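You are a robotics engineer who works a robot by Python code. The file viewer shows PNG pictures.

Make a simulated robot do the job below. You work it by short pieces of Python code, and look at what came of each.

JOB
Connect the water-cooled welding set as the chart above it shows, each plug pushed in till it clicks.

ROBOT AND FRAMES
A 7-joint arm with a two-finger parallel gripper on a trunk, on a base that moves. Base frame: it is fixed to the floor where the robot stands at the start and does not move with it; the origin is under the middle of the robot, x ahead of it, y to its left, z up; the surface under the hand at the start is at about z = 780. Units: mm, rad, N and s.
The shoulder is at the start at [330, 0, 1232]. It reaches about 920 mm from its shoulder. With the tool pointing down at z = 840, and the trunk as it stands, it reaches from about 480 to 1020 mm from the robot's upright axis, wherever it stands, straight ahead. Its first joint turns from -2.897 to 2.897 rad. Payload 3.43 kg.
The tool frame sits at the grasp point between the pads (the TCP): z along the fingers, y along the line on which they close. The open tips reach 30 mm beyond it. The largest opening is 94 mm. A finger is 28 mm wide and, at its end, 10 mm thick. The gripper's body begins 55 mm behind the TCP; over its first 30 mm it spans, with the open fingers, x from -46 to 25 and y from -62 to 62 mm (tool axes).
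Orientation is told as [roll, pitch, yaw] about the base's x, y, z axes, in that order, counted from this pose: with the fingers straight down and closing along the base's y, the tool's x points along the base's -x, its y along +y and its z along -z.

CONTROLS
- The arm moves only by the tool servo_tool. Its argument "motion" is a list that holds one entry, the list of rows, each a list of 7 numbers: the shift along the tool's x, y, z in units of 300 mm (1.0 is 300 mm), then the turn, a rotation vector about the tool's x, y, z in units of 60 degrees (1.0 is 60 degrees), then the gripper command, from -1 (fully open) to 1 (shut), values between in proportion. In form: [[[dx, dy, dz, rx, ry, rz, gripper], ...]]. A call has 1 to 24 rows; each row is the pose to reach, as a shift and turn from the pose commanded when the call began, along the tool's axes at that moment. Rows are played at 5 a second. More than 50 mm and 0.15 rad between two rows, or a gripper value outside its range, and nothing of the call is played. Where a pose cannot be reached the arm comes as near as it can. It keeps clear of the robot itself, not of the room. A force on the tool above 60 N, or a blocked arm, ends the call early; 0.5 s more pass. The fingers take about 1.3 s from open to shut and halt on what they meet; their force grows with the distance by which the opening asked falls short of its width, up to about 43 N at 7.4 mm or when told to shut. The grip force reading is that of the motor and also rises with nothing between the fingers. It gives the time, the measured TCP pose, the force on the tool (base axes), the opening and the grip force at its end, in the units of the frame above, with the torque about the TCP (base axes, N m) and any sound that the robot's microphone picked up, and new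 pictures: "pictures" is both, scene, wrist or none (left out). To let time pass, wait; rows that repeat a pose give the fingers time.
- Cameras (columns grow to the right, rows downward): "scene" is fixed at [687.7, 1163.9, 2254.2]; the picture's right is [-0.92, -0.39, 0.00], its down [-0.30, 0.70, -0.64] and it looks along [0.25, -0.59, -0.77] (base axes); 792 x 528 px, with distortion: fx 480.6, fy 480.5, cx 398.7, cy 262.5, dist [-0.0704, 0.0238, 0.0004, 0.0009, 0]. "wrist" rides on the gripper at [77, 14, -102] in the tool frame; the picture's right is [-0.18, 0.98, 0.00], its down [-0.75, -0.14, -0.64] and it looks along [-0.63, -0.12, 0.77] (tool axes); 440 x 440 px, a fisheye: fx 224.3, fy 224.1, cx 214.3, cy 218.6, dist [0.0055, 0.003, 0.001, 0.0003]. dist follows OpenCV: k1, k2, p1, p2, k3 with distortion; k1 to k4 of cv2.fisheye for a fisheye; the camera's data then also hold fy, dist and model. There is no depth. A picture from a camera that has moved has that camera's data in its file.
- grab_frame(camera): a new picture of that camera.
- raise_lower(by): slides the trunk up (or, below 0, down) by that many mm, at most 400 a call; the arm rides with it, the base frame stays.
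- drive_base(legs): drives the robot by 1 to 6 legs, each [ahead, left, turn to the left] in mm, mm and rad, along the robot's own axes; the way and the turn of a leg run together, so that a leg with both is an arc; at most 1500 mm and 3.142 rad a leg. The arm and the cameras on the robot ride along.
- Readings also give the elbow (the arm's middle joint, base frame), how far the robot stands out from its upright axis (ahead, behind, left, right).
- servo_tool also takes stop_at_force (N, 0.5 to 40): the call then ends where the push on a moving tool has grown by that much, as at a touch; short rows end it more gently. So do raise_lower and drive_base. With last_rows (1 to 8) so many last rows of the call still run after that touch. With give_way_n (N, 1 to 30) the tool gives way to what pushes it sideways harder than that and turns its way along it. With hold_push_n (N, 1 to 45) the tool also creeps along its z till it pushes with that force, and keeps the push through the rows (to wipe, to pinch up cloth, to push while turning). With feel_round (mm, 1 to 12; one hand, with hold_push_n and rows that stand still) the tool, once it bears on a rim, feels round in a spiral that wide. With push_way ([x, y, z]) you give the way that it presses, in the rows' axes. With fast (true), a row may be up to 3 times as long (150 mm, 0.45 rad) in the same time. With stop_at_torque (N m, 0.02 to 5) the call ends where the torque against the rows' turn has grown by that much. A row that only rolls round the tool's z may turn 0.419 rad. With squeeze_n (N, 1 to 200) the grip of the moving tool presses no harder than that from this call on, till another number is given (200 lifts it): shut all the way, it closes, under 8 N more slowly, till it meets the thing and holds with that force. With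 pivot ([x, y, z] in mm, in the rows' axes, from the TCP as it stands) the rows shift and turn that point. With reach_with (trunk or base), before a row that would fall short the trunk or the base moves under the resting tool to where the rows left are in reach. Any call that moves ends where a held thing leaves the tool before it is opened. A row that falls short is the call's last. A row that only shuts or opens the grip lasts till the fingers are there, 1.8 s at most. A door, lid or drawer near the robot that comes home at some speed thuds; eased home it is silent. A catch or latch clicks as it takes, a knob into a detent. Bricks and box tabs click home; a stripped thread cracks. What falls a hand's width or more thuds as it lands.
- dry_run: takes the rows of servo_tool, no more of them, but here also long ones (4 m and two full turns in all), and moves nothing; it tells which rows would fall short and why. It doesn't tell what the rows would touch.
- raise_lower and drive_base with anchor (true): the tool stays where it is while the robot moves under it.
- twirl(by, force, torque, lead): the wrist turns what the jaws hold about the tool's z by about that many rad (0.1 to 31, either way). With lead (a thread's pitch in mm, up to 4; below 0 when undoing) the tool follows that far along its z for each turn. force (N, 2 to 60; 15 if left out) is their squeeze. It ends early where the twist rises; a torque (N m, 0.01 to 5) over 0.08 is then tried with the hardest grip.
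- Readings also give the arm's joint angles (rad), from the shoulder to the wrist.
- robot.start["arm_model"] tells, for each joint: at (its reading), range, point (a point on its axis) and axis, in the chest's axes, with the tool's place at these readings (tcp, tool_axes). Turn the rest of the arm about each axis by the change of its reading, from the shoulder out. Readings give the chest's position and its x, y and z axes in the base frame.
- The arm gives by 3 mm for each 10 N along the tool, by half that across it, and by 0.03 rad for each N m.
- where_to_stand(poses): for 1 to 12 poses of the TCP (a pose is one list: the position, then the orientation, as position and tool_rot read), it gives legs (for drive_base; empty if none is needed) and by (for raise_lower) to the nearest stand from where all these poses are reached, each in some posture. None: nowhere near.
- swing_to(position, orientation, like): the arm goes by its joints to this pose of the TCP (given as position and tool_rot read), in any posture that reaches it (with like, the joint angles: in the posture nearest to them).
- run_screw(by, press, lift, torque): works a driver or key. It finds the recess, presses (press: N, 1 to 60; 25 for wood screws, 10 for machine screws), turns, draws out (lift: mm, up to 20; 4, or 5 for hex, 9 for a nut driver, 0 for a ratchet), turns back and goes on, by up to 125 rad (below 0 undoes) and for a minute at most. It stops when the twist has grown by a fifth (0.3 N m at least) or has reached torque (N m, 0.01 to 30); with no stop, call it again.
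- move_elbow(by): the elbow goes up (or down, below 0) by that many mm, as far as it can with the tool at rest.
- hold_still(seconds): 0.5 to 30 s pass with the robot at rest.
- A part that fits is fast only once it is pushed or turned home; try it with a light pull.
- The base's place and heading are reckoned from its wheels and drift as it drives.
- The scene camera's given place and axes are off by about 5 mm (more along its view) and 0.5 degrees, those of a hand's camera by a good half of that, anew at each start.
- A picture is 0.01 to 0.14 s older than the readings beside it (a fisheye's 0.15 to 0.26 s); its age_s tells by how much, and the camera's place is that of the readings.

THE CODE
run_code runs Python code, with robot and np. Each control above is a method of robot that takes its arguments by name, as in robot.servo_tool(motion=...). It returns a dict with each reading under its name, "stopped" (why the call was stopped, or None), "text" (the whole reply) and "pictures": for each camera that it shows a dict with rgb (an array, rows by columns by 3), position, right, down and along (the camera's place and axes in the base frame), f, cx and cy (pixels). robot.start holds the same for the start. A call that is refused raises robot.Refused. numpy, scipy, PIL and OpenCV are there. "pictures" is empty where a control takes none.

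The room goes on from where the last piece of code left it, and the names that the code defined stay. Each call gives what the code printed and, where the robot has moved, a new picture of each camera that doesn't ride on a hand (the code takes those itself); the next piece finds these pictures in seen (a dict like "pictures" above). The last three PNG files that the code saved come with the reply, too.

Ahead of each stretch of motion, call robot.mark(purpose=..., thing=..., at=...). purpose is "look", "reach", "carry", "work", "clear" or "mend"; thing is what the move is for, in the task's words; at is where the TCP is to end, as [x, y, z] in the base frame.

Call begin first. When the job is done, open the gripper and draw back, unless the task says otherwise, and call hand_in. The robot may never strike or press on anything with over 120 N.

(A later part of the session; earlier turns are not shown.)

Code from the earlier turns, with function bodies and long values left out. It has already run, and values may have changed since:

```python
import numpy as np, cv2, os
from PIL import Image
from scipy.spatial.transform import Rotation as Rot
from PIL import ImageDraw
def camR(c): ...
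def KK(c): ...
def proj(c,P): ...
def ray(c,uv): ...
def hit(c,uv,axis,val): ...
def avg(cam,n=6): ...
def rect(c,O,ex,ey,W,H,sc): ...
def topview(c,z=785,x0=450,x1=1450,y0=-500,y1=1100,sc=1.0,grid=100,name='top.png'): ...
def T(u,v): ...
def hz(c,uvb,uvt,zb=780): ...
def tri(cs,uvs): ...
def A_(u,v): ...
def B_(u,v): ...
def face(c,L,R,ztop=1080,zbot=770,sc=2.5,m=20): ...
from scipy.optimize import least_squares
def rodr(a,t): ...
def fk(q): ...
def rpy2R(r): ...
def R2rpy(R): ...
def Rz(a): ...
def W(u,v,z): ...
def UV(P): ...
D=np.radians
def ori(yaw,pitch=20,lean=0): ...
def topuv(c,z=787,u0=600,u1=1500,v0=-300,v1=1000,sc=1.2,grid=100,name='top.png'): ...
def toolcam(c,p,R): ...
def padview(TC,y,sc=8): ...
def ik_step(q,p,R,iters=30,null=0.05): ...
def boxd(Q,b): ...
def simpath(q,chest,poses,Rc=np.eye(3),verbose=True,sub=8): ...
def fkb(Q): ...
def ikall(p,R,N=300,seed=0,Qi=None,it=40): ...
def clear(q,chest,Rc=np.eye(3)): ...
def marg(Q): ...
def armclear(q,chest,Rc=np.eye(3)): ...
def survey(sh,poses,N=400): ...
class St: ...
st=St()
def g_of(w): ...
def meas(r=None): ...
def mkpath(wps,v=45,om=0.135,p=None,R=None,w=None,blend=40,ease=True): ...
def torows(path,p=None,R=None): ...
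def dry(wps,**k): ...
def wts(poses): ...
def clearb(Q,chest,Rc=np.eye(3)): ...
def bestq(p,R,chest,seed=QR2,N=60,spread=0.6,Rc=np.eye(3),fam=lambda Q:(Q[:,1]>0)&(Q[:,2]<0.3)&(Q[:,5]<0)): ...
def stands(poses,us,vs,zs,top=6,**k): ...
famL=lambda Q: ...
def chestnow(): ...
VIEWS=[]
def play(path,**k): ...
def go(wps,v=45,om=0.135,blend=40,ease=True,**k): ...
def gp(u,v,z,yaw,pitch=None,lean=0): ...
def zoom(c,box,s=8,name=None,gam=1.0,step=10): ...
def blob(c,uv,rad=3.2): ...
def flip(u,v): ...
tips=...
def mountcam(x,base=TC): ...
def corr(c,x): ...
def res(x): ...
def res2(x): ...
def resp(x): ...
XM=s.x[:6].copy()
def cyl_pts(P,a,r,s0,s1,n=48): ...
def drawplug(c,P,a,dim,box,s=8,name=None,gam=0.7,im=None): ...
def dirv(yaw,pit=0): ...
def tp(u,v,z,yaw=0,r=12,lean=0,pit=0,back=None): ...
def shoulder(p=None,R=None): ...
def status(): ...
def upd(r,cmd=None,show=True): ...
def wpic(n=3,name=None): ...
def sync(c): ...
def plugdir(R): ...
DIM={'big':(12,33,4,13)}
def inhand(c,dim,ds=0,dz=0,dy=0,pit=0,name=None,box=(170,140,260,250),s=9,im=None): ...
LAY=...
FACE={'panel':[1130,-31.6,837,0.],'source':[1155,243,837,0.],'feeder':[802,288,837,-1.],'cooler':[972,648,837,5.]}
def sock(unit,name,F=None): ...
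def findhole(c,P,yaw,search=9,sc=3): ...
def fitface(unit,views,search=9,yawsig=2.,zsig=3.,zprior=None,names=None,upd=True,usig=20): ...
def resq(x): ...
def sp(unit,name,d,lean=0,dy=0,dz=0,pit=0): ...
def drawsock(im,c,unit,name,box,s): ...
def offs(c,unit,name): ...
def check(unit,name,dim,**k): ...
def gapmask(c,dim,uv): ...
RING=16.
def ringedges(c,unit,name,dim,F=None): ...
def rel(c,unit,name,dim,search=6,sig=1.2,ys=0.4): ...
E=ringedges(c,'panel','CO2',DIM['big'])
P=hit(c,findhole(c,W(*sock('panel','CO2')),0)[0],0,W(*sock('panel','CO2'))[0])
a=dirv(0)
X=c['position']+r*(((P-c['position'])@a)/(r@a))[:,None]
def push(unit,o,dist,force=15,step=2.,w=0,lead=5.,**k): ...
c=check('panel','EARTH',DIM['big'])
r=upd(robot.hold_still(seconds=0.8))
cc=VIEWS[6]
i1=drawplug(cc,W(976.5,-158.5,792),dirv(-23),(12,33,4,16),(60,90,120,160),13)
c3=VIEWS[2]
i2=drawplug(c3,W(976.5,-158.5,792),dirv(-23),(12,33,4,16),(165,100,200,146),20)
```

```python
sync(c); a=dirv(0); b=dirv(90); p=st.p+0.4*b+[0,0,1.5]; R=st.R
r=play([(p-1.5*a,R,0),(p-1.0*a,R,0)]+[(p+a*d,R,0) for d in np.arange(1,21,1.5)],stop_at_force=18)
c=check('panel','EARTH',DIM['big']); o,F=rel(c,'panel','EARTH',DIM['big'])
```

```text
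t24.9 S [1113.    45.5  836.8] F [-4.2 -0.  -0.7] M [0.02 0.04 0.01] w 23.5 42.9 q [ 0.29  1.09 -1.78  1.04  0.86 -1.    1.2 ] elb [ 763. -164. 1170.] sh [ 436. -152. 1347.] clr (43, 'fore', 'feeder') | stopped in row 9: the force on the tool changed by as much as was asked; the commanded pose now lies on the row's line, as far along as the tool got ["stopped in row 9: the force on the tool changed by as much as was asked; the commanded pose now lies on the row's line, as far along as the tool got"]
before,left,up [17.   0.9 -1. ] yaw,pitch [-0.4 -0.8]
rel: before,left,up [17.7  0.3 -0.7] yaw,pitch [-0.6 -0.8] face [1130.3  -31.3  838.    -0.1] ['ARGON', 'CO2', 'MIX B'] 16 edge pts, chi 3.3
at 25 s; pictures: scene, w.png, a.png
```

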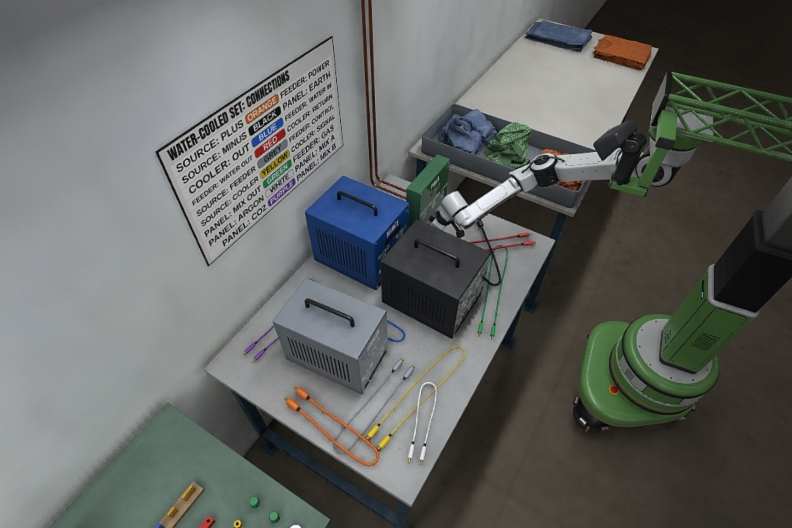

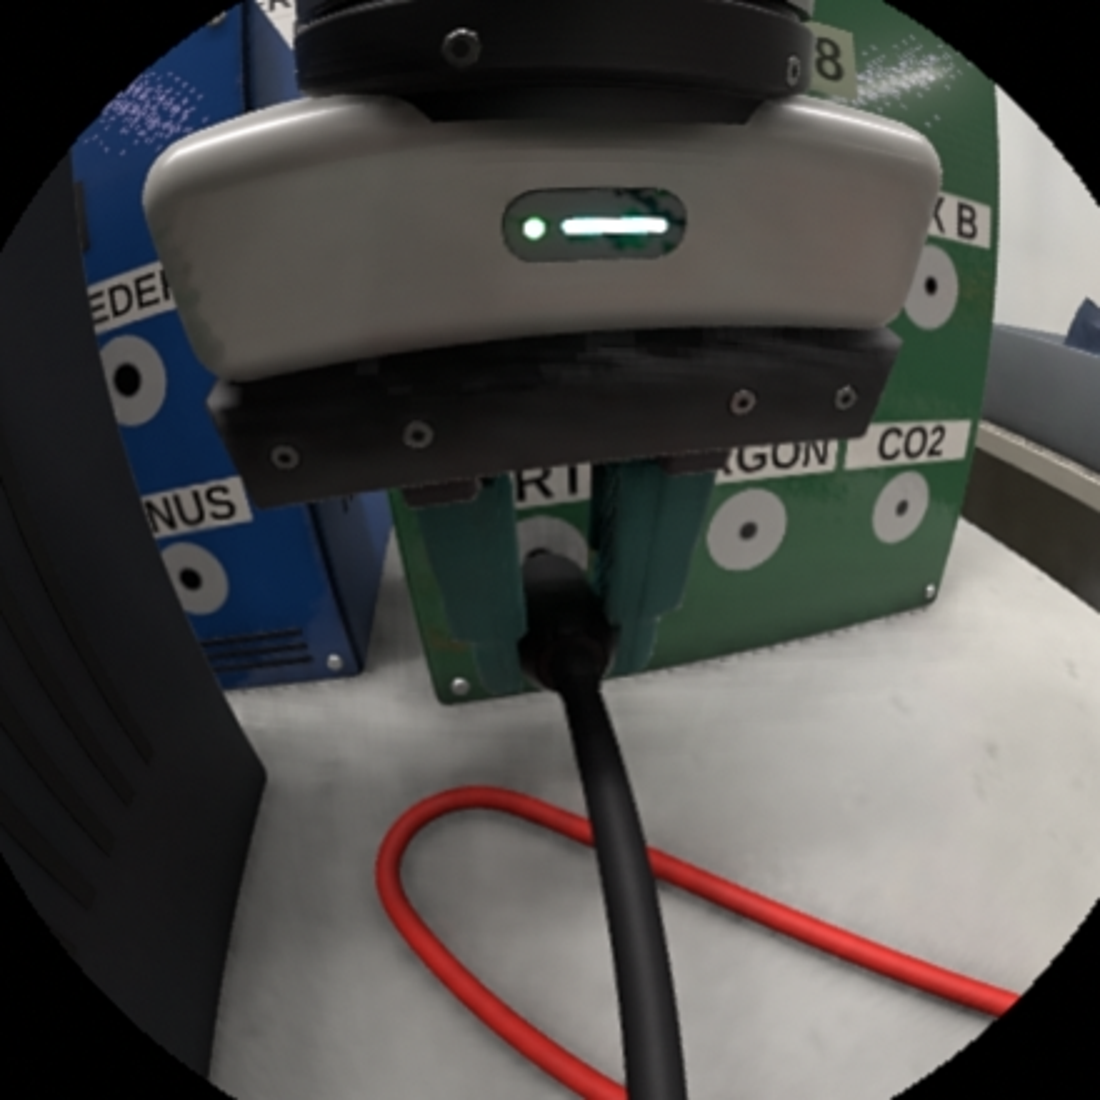

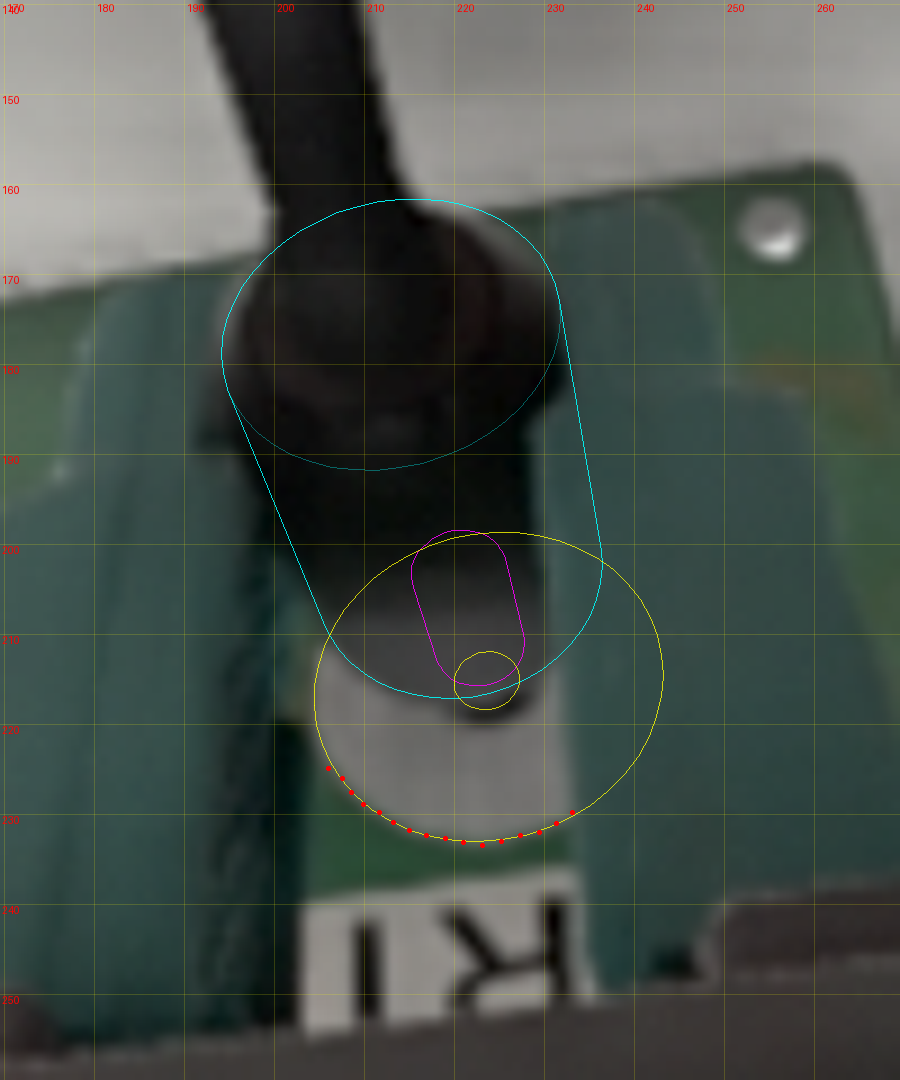

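```python
def feel(force=20,rad=4,n=3):
    way=[float(x) for x in st.R.T@plugdir(st.R)]
    r=robot.servo_tool(motion=[[[0,0,0,0,0,0,1]]*n],hold_push_n=force,feel_round=rad,push_way=way); upd(r); return r
r=feel(20,4); print(r['text'])
c=check('panel','EARTH',DIM['big']); o,F=rel(c,'panel','EARTH',DIM['big'])
```

```text
t29.8 S [1122.    45.8  840.2] F [-5.5 -1.4  0. ] M [-0.04 -0.17  0.  ] w 23.5 43.4 q [ 0.24  1.1  -1.74  0.97  0.88 -1.01  1.15] elb [ 764. -148. 1173.] sh [ 436. -152. 1347.] clr (38, 'fore', 'feeder') | stopped in row 3: it sank and bears again, or is held from two sides; the commanded pose is now the measured one ['mean force: [-8.42, 0.44, -0.27]', 'the tool went since the first touch: [9.5, 0.0, 3.8]', 'stopped in row 3: it sank and bears again, or is held from two sides; the commanded pose is now the measured one']
time_s: 29.8
position: [1087.8, -110.1, 863.3]
tool_rot: [-0.017, -0.366, -0.149]
contact_force: [-5.6, -0.6, 0.0]
mean force: [-8.42, 0.44, -0.27]
ft_torque: [-0.06, -0.16, 0.0]
grip_width: 23.5
finger_force: 43.4
joint angles: [0.244, 1.096, -1.745, 0.967, 0.883, -1.007, 1.15]
elbow: [734.7, -255.8, 1172.7]
joints allow a turn about the tool's z of: [2.094, -4.363]
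the tool went since the first touch: [9.5, 0.0, 3.8]
trunk travel left (down, up): [-542.0, 68.0]
robot x, y, heading: [80.1, -210.2, -0.002]
stands out: [1033.0, 450.0, 348.0, 348.0]
chest position: [410.0, -213.1, 1347.4]
chest axes: [[1.0, -0.0054, -0.0001], [0.0054, 1.0, -0.0001], [0.0001, 0.0001, 1.0]]
stopped in row 3: it sank and bears again, or is held from two sides; the commanded pose is now the measured one
before,left,up [7.6 2.6 2. ] yaw,pitch [-0.5 -1.1]
rel: before,left,up [8.8 1.  2.7] yaw,pitch [-0.6 -1.1] face [1131.   -29.1  837.3   -0.2] ['ARGON', 'CO2', 'MIX B'] 14 edge pts, chi 6.9
at 30 s; pictures: scene, w.png, a.png
```

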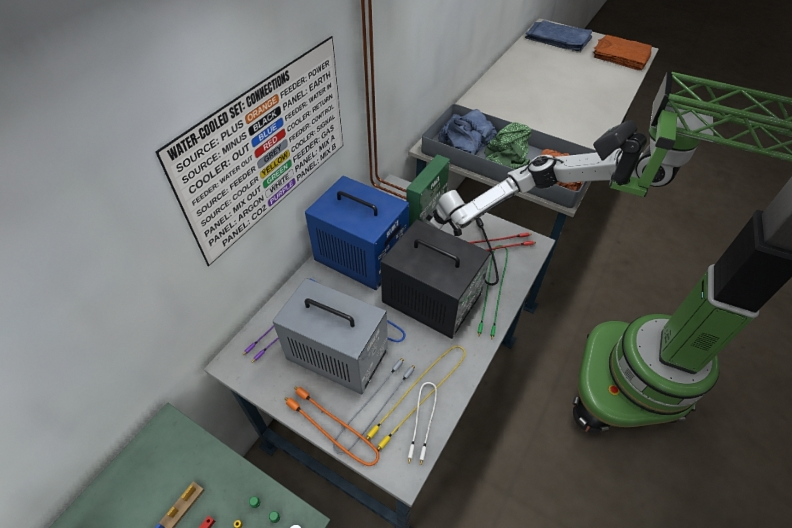

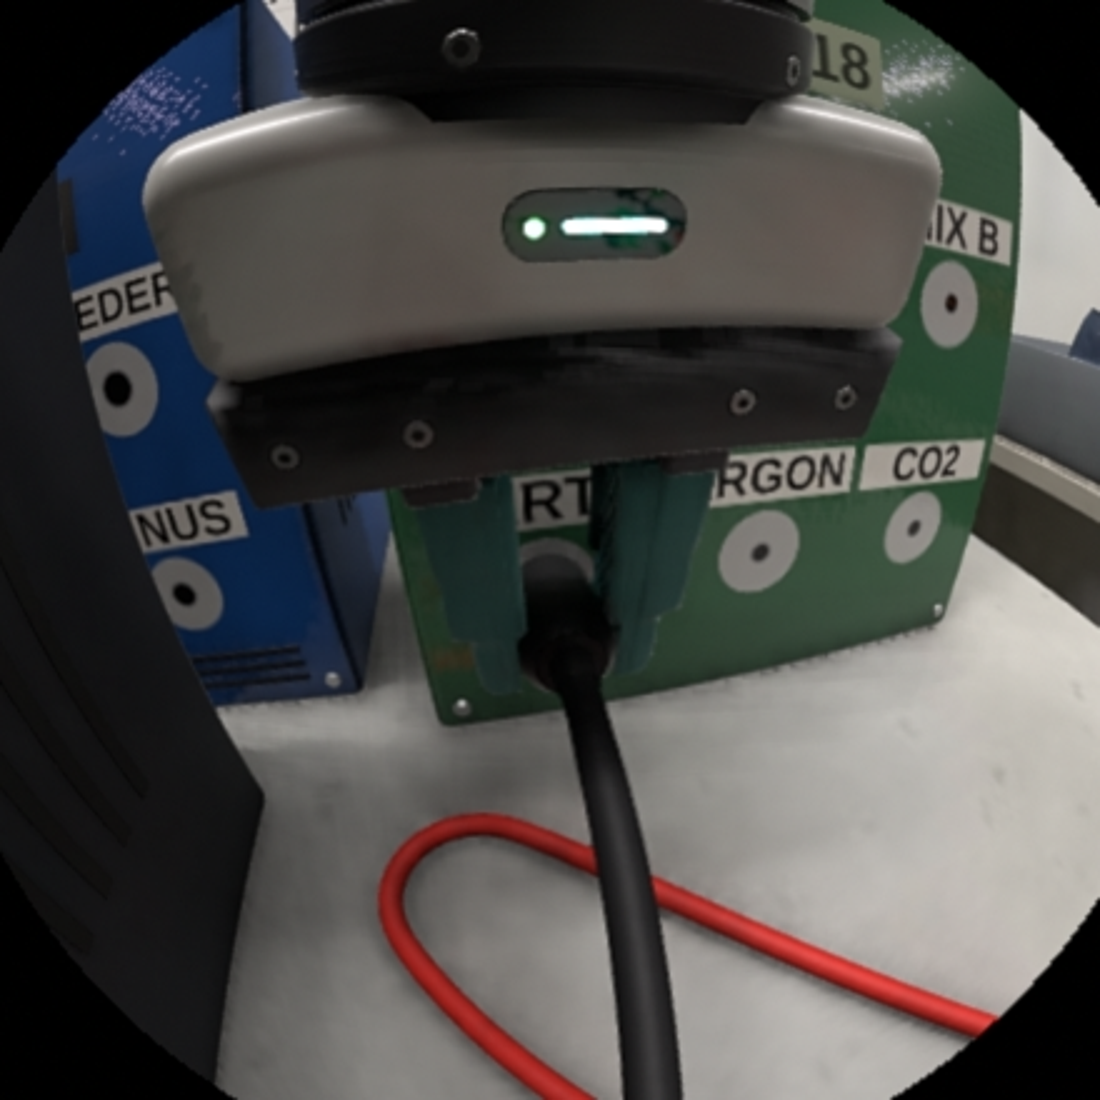

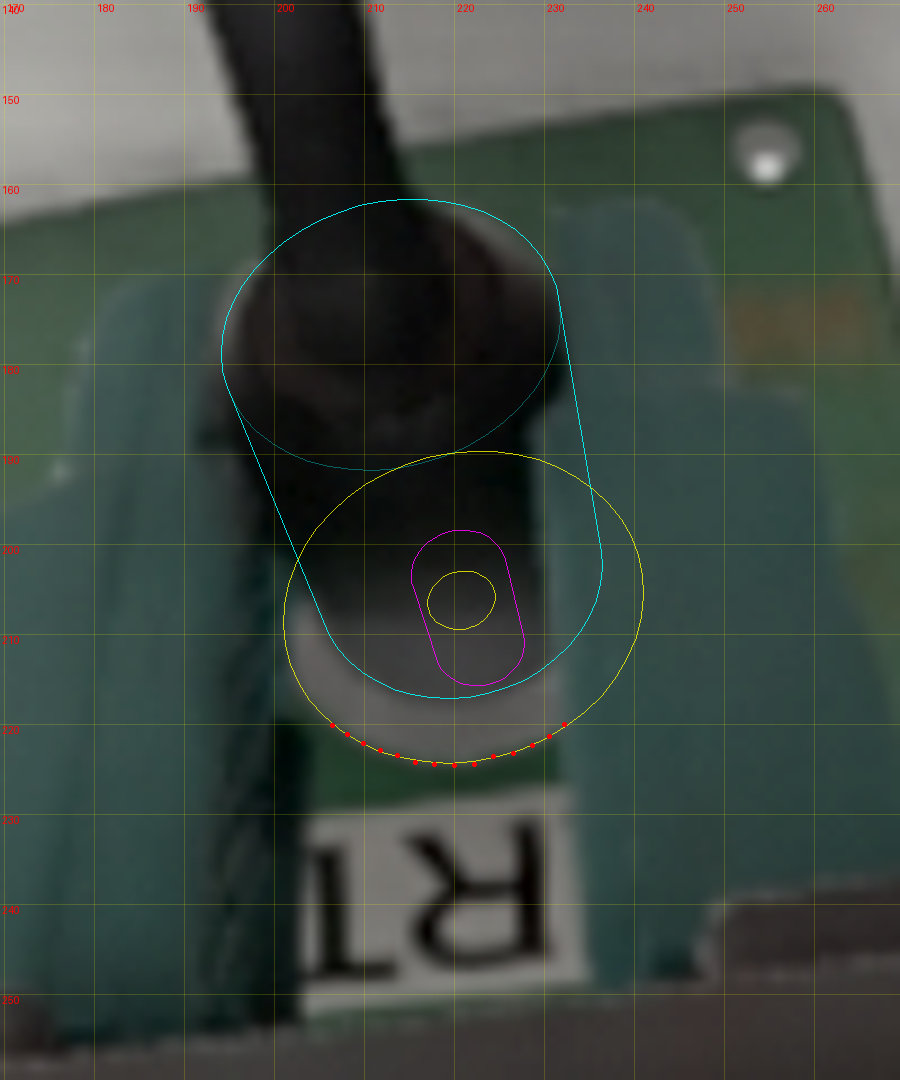

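```python
S1=avg('scene',8)
def drawhand(c,p,R,box,s):
    im=zoom(c,box,s,gam=0.6,step=1000); d=ImageDraw.Draw(im,'RGBA')
    def ln(P,col): d.line([tuple(x) for x in (proj(c,P)-box[:2]+.5)*s],fill=col)
    for y in(-62,62):
        ln(np.array([p+R@[x,y,z] for x,z in[(-46,-55),(25,-55),(25,-85),(-46,-85),(-46,-55)]]),(0,255,255,160))
    ln(np.array([p+R@[0,0,30],p+R@[0,0,-205]]),(255,0,0,160))
    return im
p,R=meas(); off=W(1140-1130,-41+31,0)
i1=drawhand(S1,p+off,R,(415,170,495,250),12); i2=zoom(S1,(415,170,495,250),12,gam=0.6,step=1000)
Image.fromarray(np.hstack([np.array(i1),np.array(i2)])).save('a.png')
```

```text
at 30 s; pictures: a.png
```

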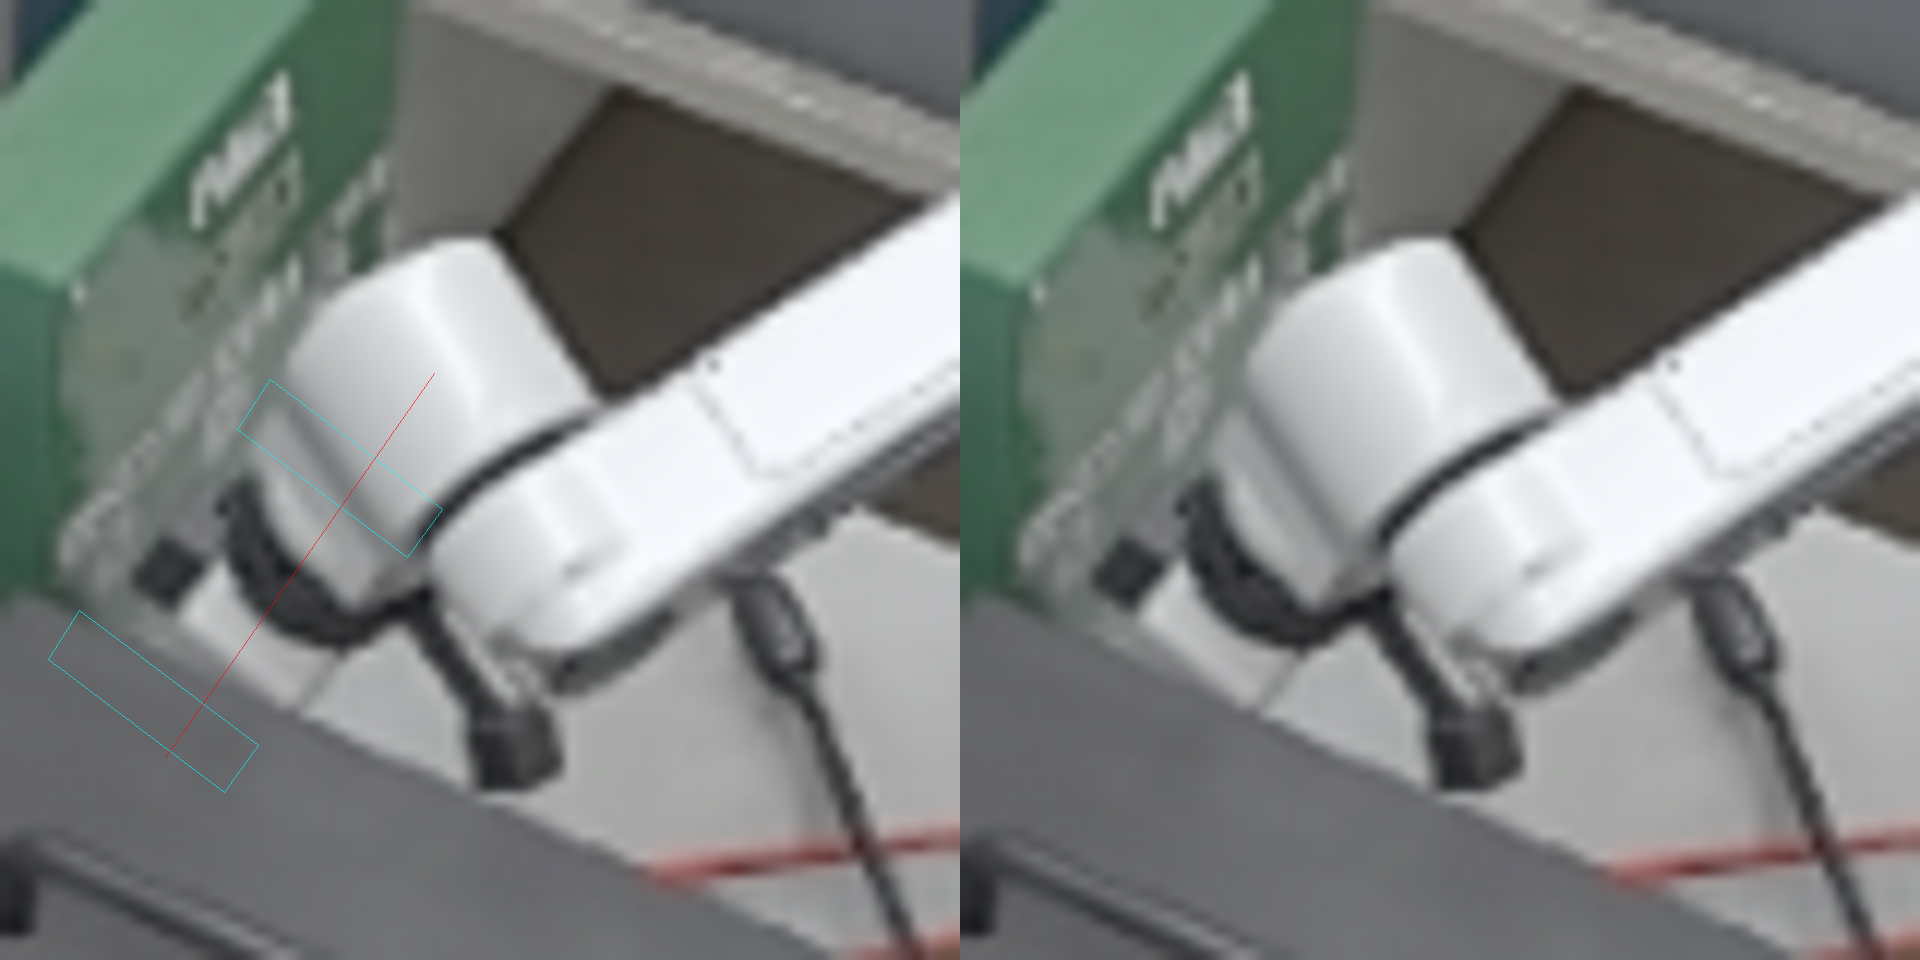

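```python
def about(p,R,piv,axis,deg):
    Q=rodr(axis,D(deg)); return piv+Q@(p-piv),Q@R
piv=shoulder(st.p,st.R)+6*dirv(0)+[0,0,-2.7]
p,R=about(st.p,st.R,piv,dirv(90),-2.5)
r=play([(p,R,0)]*4); print(r['text'])
c=wpic(3); o,F=rel(c,'panel','EARTH',DIM['big'])
```

```text
t30.7 S [1121.3   45.3  839.8] F [-4.1 -0.6  0.8] M [-0.05 -0.09 -0.04] w 23.5 42.8 q [ 0.26  1.08 -1.76  1.    0.81 -0.99  1.2 ] elb [ 763. -157. 1166.] sh [ 436. -152. 1347.] clr (40, 'fore', 'feeder') |  ['mean force: [-3.63, -0.1, 0.47]']
time_s: 30.7
position: [1086.2, -110.5, 861.8]
tool_rot: [-0.013, -0.405, -0.151]
contact_force: [-4.1, 0.0, 0.8]
mean force: [-3.63, -0.1, 0.47]
ft_torque: [-0.06, -0.08, -0.04]
grip_width: 23.5
finger_force: 42.8
joint angles: [0.265, 1.082, -1.759, 1.002, 0.813, -0.993, 1.203]
elbow: [733.2, -264.1, 1166.1]
joints allow a turn about the tool's z of: [2.094, -4.538]
trunk travel left (down, up): [-542.0, 68.0]
robot x, y, heading: [79.8, -210.2, -0.002]
stands out: [1033.0, 450.0, 348.0, 348.0]
chest position: [409.9, -213.1, 1347.3]
chest axes: [[1.0, -0.0052, -0.0002], [0.0052, 1.0, 0.0], [0.0002, 0.0, 1.0]]
rel: before,left,up [8.7 1.  2.1] yaw,pitch [-0.7  1.2] face [1130.   -29.8  836.8   -0.1] ['ARGON', 'CO2', 'MIX B'] 14 edge pts, chi 3.9
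at 31 s; pictures: scene, a.png
```

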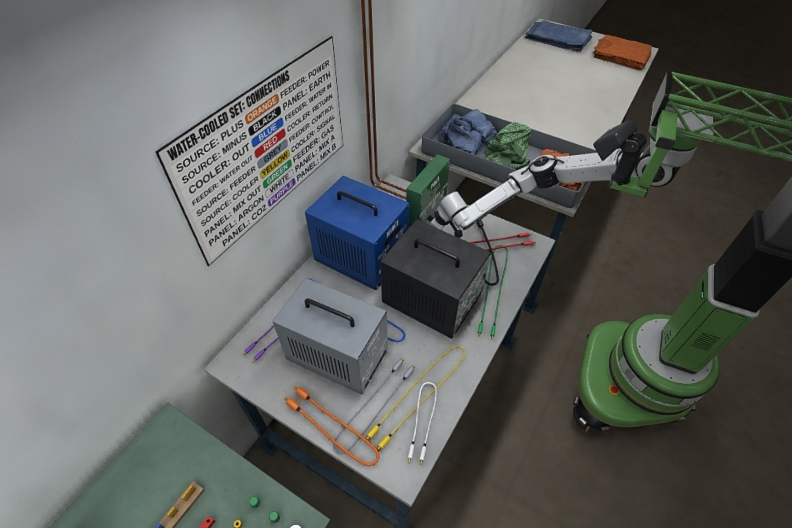

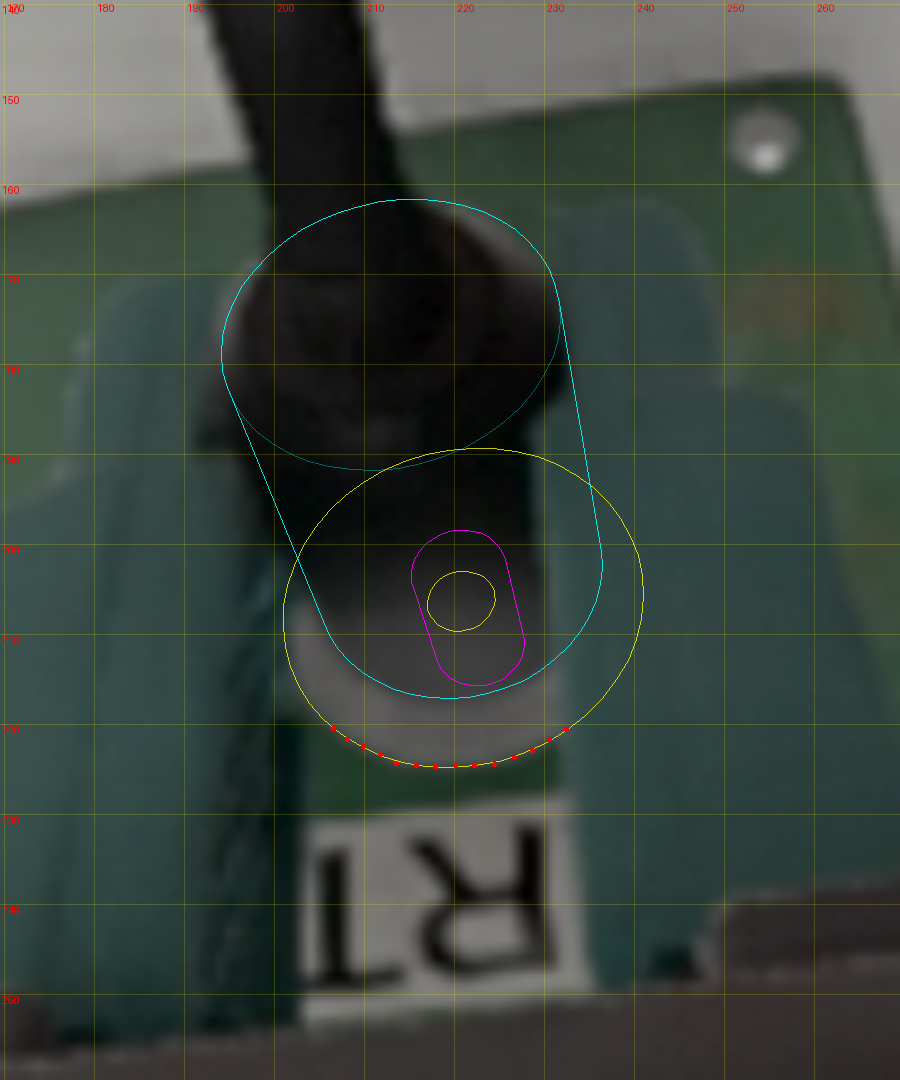

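```python
r=push('panel',[0,0,0],12,force=30,step=1.5,lead=0); print(r['text'])
c=wpic(3); o,F=rel(c,'panel','EARTH',DIM['big'])
```

```text
t33.0 S [1124.    45.3  840.1] F [-4.5 -0.8  0.2] M [-0.03 -0.15  0.05] w 23.5 42.9 q [ 0.26  1.08 -1.75  0.98  0.82 -1.    1.19] elb [ 764. -153. 1167.] sh [ 437. -152. 1347.] clr (38, 'fore', 'feeder') | stopped in row 8: the force on the tool changed by as much as was asked; the commanded pose now lies on the row's line, as far along as the tool got ["stopped in row 8: the force on the tool changed by as much as was asked; the commanded pose now lies on the row's line, as far along as the tool got"]
time_s: 33.0
position: [1088.9, -110.6, 862.1]
tool_rot: [-0.019, -0.405, -0.153]
contact_force: [-4.6, -0.1, 0.2]
ft_torque: [-0.05, -0.14, 0.05]
grip_width: 23.5
finger_force: 42.9
joint angles: [0.255, 1.08, -1.749, 0.983, 0.817, -0.997, 1.19]
elbow: [734.6, -260.4, 1166.8]
joints allow a turn about the tool's z of: [2.094, -4.538]
trunk travel left (down, up): [-542.0, 68.0]
robot x, y, heading: [80.2, -210.1, -0.002]
stands out: [1035.0, 450.0, 348.0, 348.0]
chest position: [410.3, -213.0, 1347.3]
chest axes: [[1.0, -0.0052, -0.0002], [0.0052, 1.0, 0.0], [0.0002, 0.0, 1.0]]
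stopped in row 8: the force on the tool changed by as much as was asked; the commanded pose now lies on the row's line, as far along as the tool got
rel: before,left,up [6.8 1.1 1.9] yaw,pitch [-0.7  1. ] face [1130.1  -29.1  836.5   -0.2] ['ARGON', 'CO2', 'MIX B'] 13 edge pts, chi 6.3
at 33 s; pictures: scene, a.png
```

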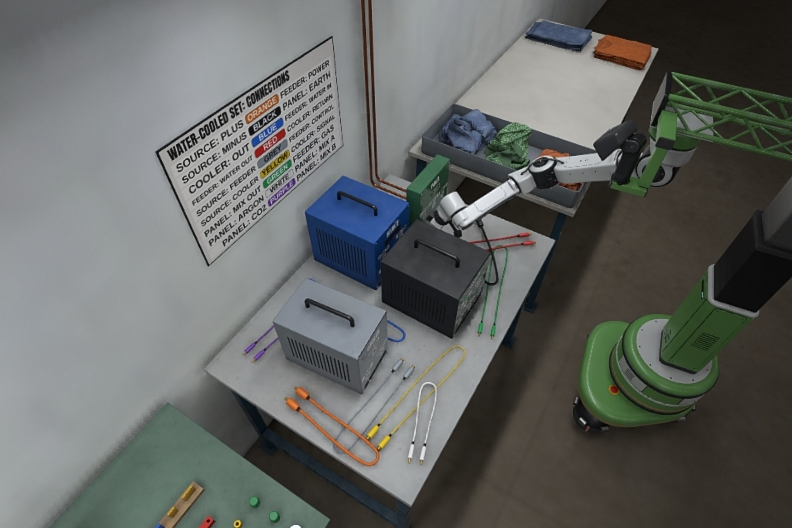

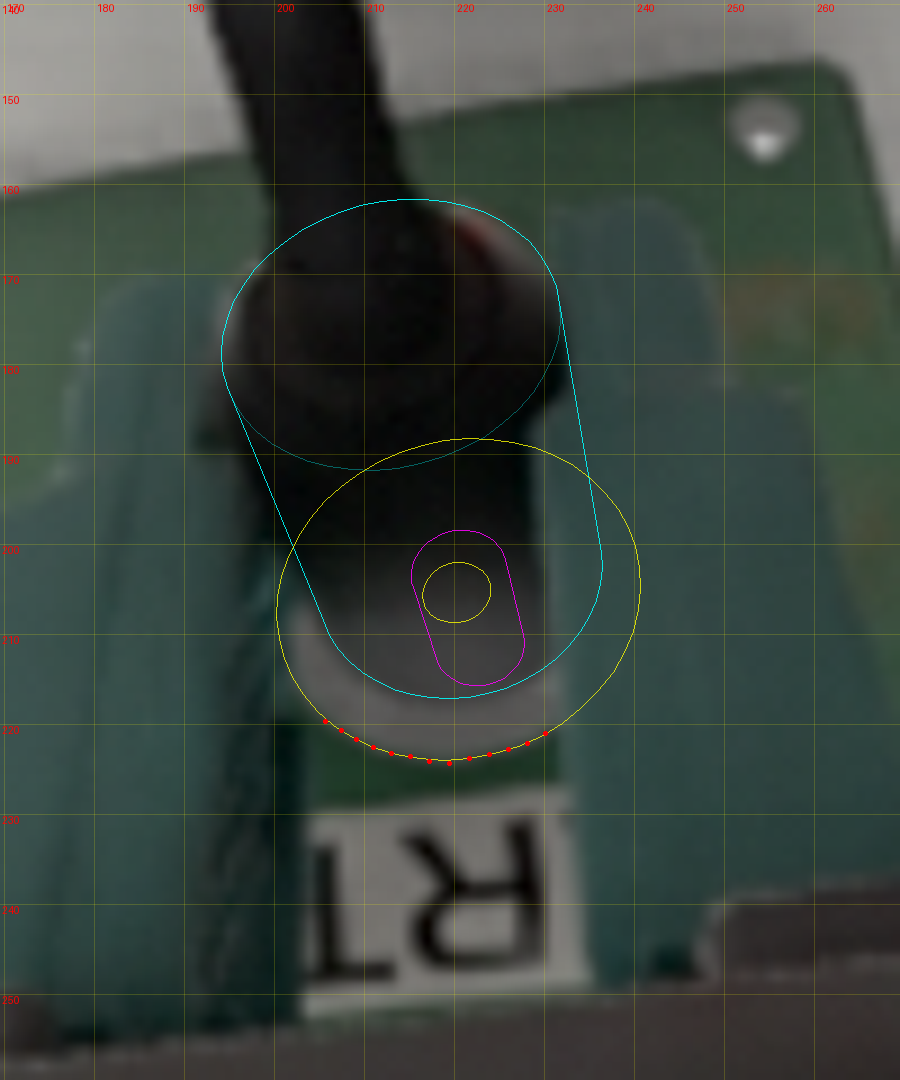

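```python
print(len(VIEWS))
ims=[np.array(zoom(VIEWS[i],(188,150,243,232),11,gam=0.45)) for i in (5,7,9,10,11,12)]
Image.fromarray(np.vstack([np.hstack(ims[:3]),np.hstack(ims[3:])])).save('a.png')
for t in st.log[-6:]: print([l for l in t.split('\n') if 'sound' in l or 'click' in l or 'heard' in l])
print(st.r.keys())
```

```text
13
[]
[]
[]
[]
[]
[]
dict_keys(['stopped', 'text', 'time_s', 'position', 'tool_rot', 'contact_force', 'ft_torque', 'grip_width', 'finger_force', 'joint angles', 'elbow', "joints allow a turn about the tool's z of", 'trunk travel left (down, up)', 'robot x, y, heading', 'stands out', 'chest position', 'chest axes', 'stopped in row 8', 'pictures'])
at 33 s; pictures: a.png
```

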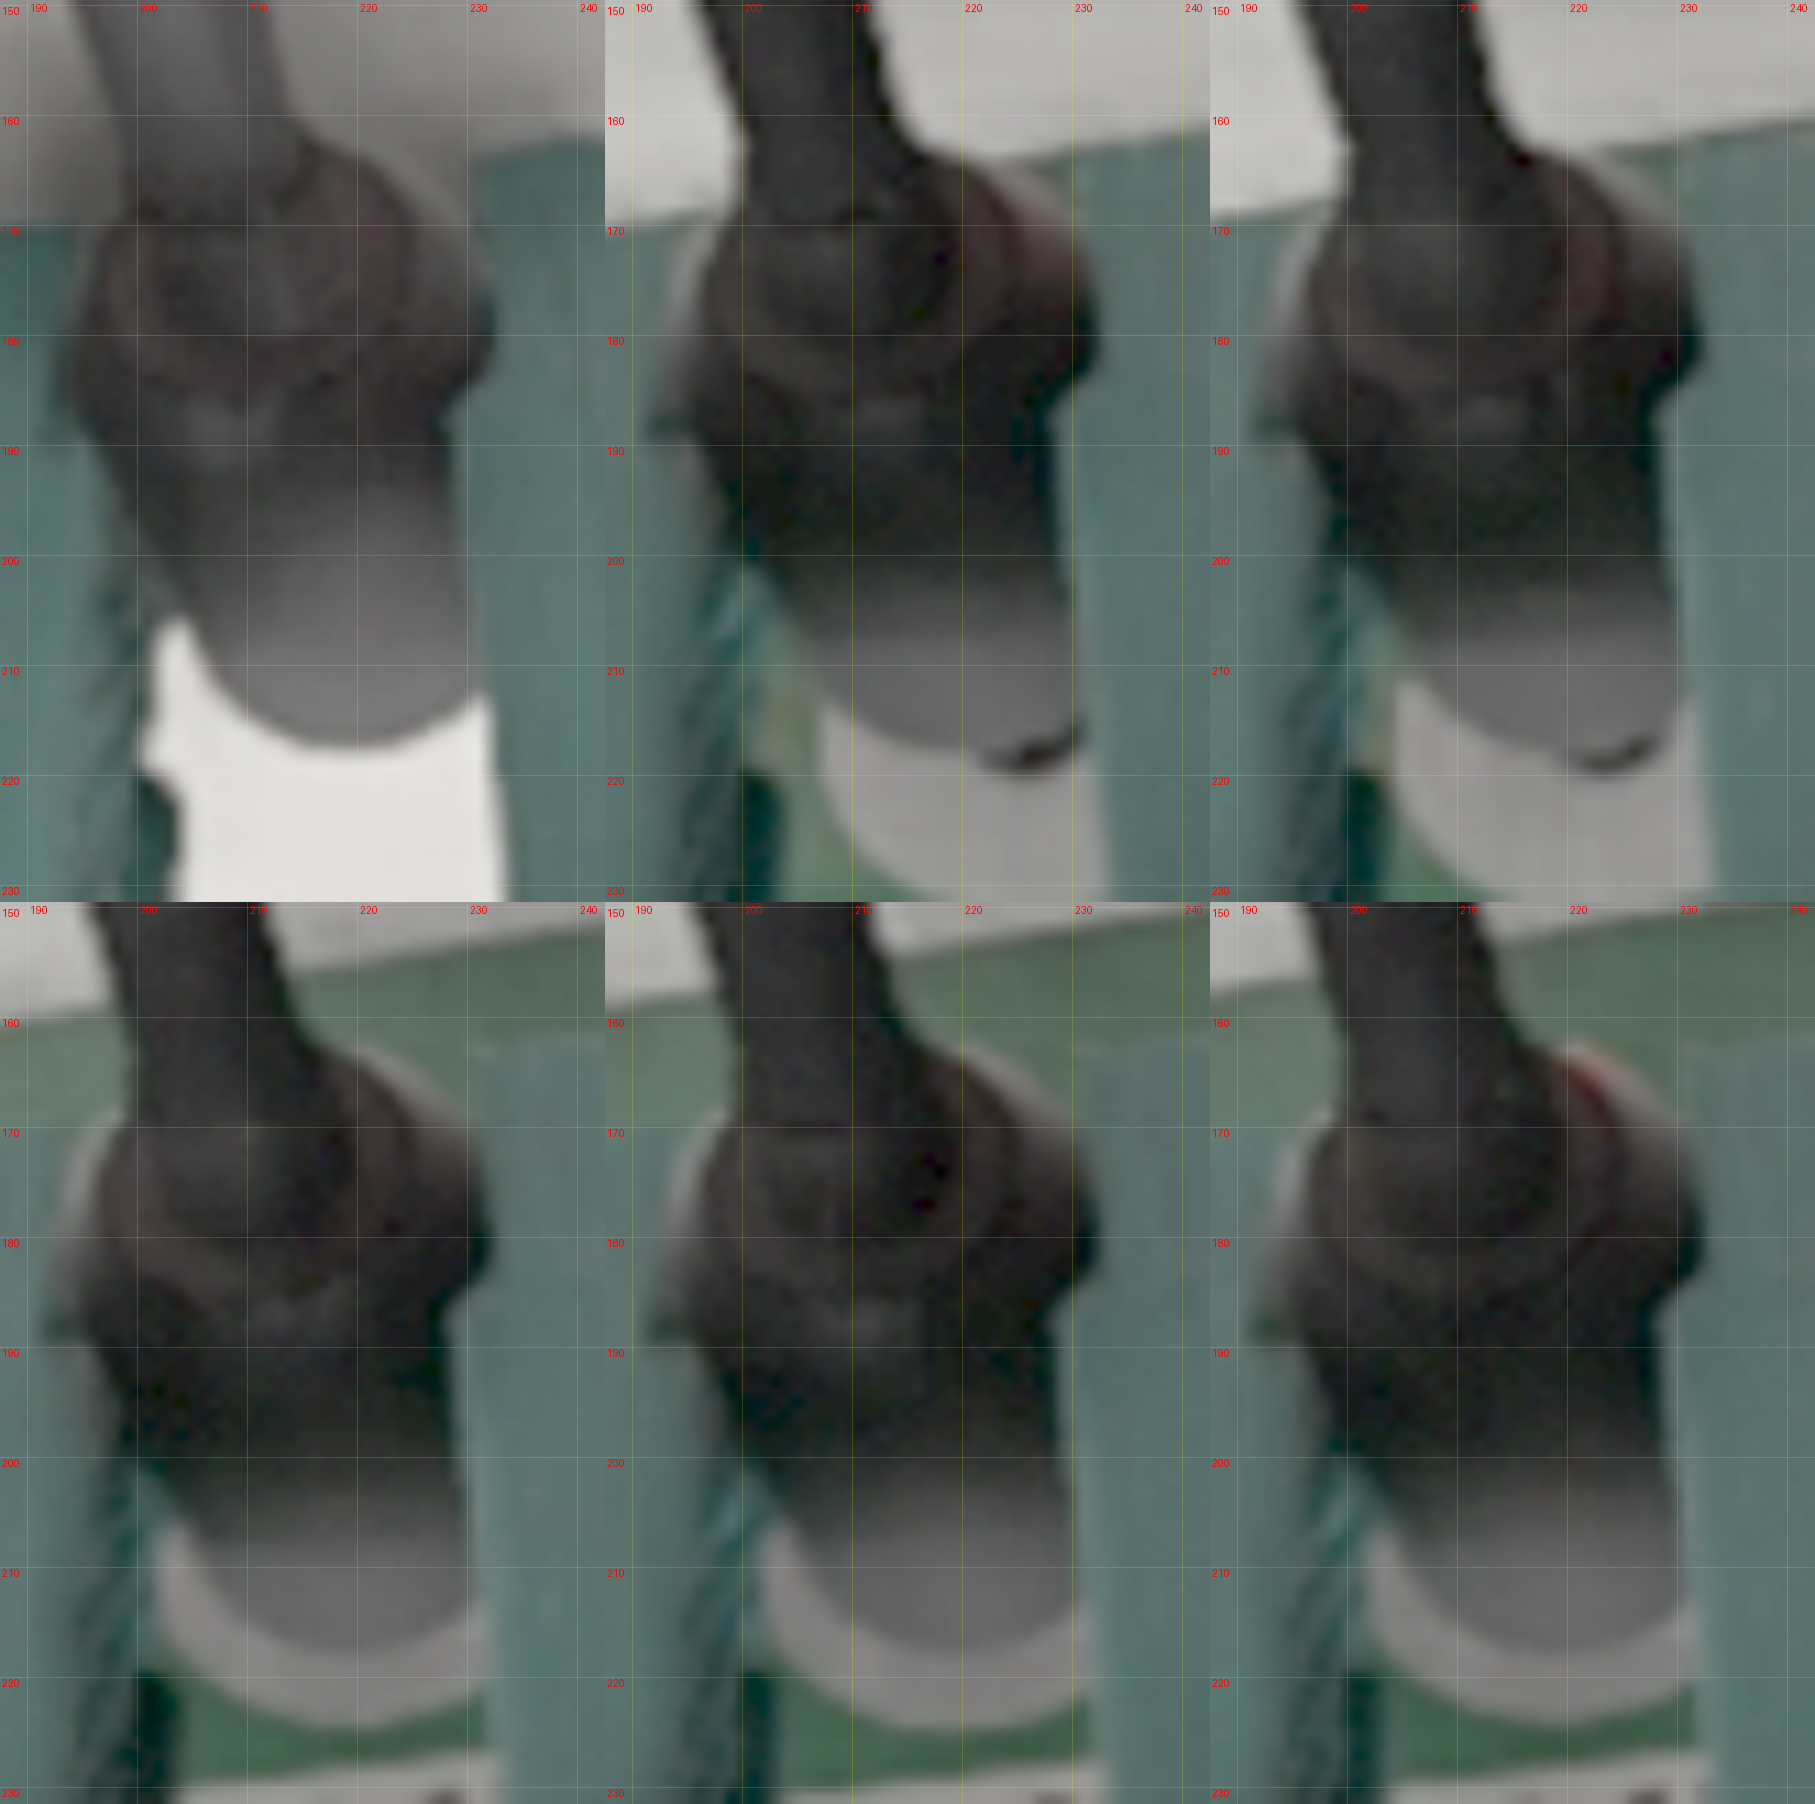

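```python
RAW=VIEWS[2:]
o=fitface('panel',RAW,zsig=10,upd=False)
def bundle(sp_sig=0.1,zfix=None,usetips=True):
    def f(x):
        xm=XM+x[:6]; m=mountcam(xm); out=[]
        if usetips:
            for uv,sx,y in tips+[((231.2,163.6),1,11.75),((194.3,170.2),1,-11.75)]: out+=list((proj(m,[sx*x[6],y+np.sign(y)*x[7],30+x[8]])-uv)/0.5)
        out+=list(xm[:3]/2)+list(xm[3:6]/0.005)+[(x[6]-13.5)/1,x[7]/0.5,x[8]/1.5,(x[13]-75)/sp_sig,(x[14]-90)/sp_sig]; cs=[]
        if zfix: out.append((x[11]-zfix)/0.3)
        for i,c in enumerate(RAW):
            e=x[15+6*i:21+6*i]; Rt=Rot.from_rotvec(e[3:]).as_matrix()@Rot.from_matrix([c['tR2'],c['tR']]).mean().as_matrix(); pt=(c['tp2']+c['tp'])/2+e[:3]; cc=dict(c); cc['position']=pt+Rt@m['position']
            for k in('right','down','along'): cc[k]=Rt@m[k]
            out+=list(e[:3]/0.6)+list(e[3:]/0.0015); cs.append(cc)
        for i,n,uv in o:
            a,b=LAY['panel'][n]; a*=x[13]/75; b*=x[14]/90; y=D(x[12]); out+=list((proj(cs[i],W(x[9]-a*np.sin(y),x[10]+a*np.cos(y),x[11]+b))-uv)/0.2)
        return np.array(out)
    s=least_squares(f,np.r_[np.zeros(6),13,0.5,0,FACE['panel'],75,90,np.zeros(6*len(RAW))]); print((XM+s.x[:6]).round(3),s.x[6:15].round(2),'chi',(s.fun**2).sum().round(1),'sd',np.sqrt(np.diag(np.linalg.inv(s.jac.T@s.jac)))[9:15].round(2)); return s
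bundle(); bundle(5); bundle(5,840); s=bundle(0.1,840)
c=VIEWS[-1]; F=FACE['panel']
im=Image.fromarray(rect(c,W(1130,110,900),W(0,-1,0),[0,0,-1],280,135,5)); d=ImageDraw.Draw(im,'RGBA')
for z in range(770,900,10): d.line([(0,(900-z)*5),(1400,(900-z)*5)],fill=(255,255,0,70)); d.text((2,(900-z)*5),str(z),fill=(255,0,0,255))
im.save('a.png')
```

```text
panel [1130.1  -30.1  837.6    0. ] sd [0.3 0.3 0.3 0.1] chi 28.8 [(0, 'ARGON'), (0, 'CO2'), (0, 'MIX A'), (0, 'MIX B'), (1, 'EARTH'), (1, 'ARGON'), (1, 'MIX OUT'), (1, 'MIX A'), (2, 'EARTH'), (2, 'ARGON'), (3, 'EARTH'), (3, 'ARGON'), (4, 'EARTH'), (5, 'ARGON'), (5, 'CO2'), (5, 'MIX B'), (6, 'ARGON'), (6, 'CO2'), (6, 'MIX B'), (7, 'ARGON'), (7, 'CO2'), (7, 'MIX B'), (8, 'ARGON'), (8, 'CO2'), (8, 'MIX B'), (9, 'ARGON'), (9, 'CO2'), (9, 'MIX B'), (10, 'ARGON'), (10, 'CO2'), (10, 'MIX B')]
[ 3.278 -0.568 -1.979  0.005 -0.002  0.005] [  13.13    0.75    0.6  1129.17  -29.66  838.27    0.42   75.01   90.04] chi 38.2 sd [0.81 0.37 1.11 0.21 0.08 0.09]
[ 3.002 -0.497 -1.456  0.005 -0.001  0.005] [  13.07    0.68    0.75 1130.36  -30.11  837.43    0.32   75.32   90.48] chi 35.8 sd [1.12 0.47 1.24 0.23 0.24 0.29]
[ 3.281 -0.455 -3.755  0.005 -0.001  0.005] [  13.1     0.77   -1.13 1128.79  -29.74  839.86    0.35   75.13   90.23] chi 39.9 sd [0.81 0.44 0.29 0.23 0.22 0.27]
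[ 3.386 -0.508 -3.625  0.005 -0.002  0.005] [  13.13    0.79   -0.88 1128.43  -29.56  839.88    0.41   75.     90.03] chi 40.5 sd [0.64 0.37 0.29 0.21 0.08 0.09]
at 33 s; pictures: a.png
```

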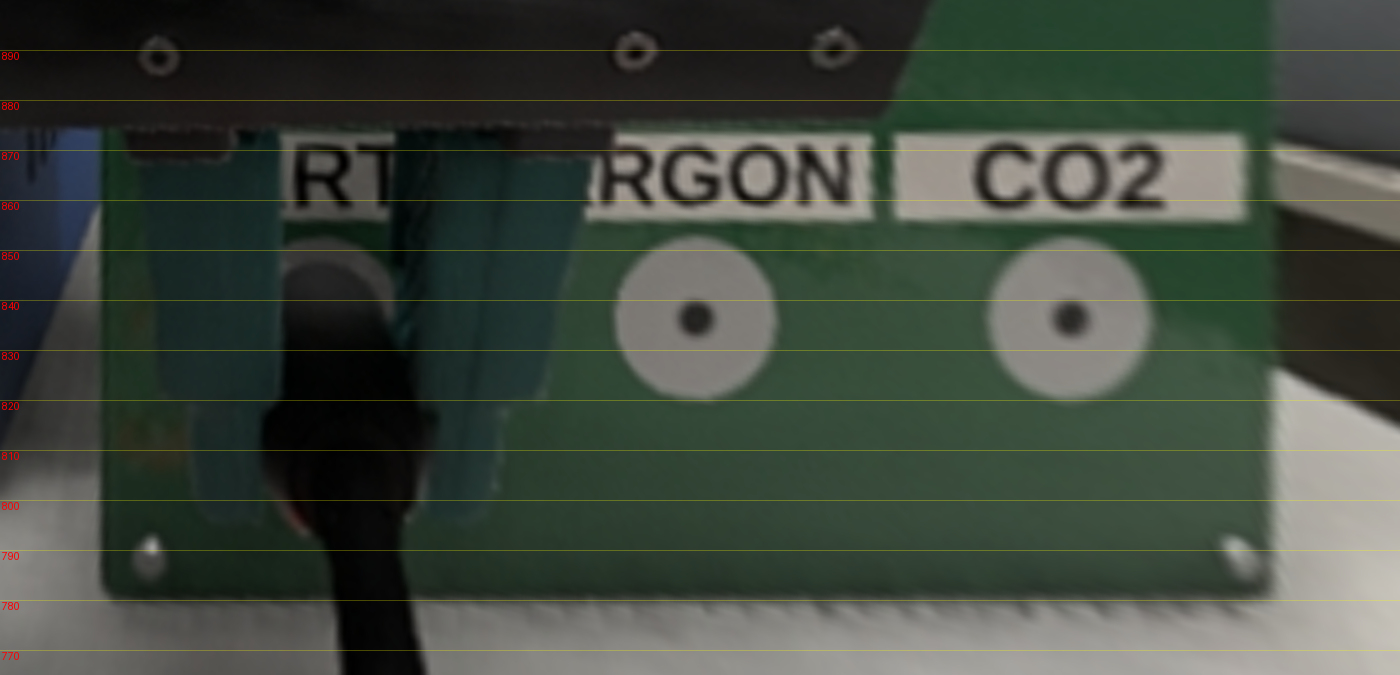

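```python
XM=XM+s.x[:6]; FACE['panel']=list(s.x[9:13]); FACE['panel'][3]=0.1
piv=shoulder(st.p,st.R)+9*dirv(0)
p,R=about(st.p,st.R,piv,dirv(90),-3.0)
r=play([(p,R,0)]*3)
r=push('panel',[0,0,0],14,force=30,step=1.5,lead=0); print(r['text'])
c=wpic(3); o,F=rel(c,'panel','EARTH',DIM['big'])
```

```text
t33.7 S [1123.7   46.4  838.8] F [-2.1 -0.1 -1.5] M [-0.03 -0.01  0.  ] w 23.5 42.6 q [ 0.28  1.06 -1.76  1.02  0.73 -0.98  1.25] elb [ 757. -157. 1162.] sh [ 436. -152. 1347.] clr (42, 'fore', 'feeder') |  ['mean force: [-3.79, -0.02, -0.52]']
t36.2 S [1127.3   45.5  839.3] F [-5.  -0.4  2.4] M [-0.03 -0.07 -0.01] w 23.7 43.5 q [ 0.26  1.06 -1.75  0.99  0.74 -0.97  1.23] elb [ 757. -156. 1162.] sh [ 436. -152. 1347.] clr (41, 'fore', 'feeder') | stopped in row 10: the force on the tool changed by as much as was asked; the commanded pose now lies on the row's line, as far along as the tool got ['heard: snap', "stopped in row 10: the force on the tool changed by as much as was asked; the commanded pose now lies on the row's line, as far along as the tool got"]
time_s: 36.2
position: [1091.2, -110.8, 859.7]
tool_rot: [-0.015, -0.454, -0.155]
contact_force: [-5.0, 0.3, 2.4]
ft_torque: [-0.04, -0.06, -0.01]
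grip_width: 23.7
finger_force: 43.5
joint angles: [0.265, 1.059, -1.749, 0.988, 0.738, -0.969, 1.232]
elbow: [726.5, -262.9, 1162.1]
joints allow a turn about the tool's z of: [2.094, -4.538]
trunk travel left (down, up): [-543.0, 67.0]
robot x, y, heading: [80.1, -210.1, -0.002]
stands out: [1039.0, 450.0, 348.0, 348.0]
chest position: [410.2, -213.0, 1347.3]
chest axes: [[1.0, -0.0053, -0.0002], [0.0053, 1.0, -0.0001], [0.0002, 0.0001, 1.0]]
heard: snap
stopped in row 10: the force on the tool changed by as much as was asked; the commanded pose now lies on the row's line, as far along as the tool got
rel: before,left,up [-0.   0.5 -1. ] yaw,pitch [-1.3  3.9] face [1127.8  -28.4  839.6    0.3] ['ARGON', 'CO2', 'MIX B'] 10 edge pts, chi 3.0
at 36 s; pictures: scene, a.png
```

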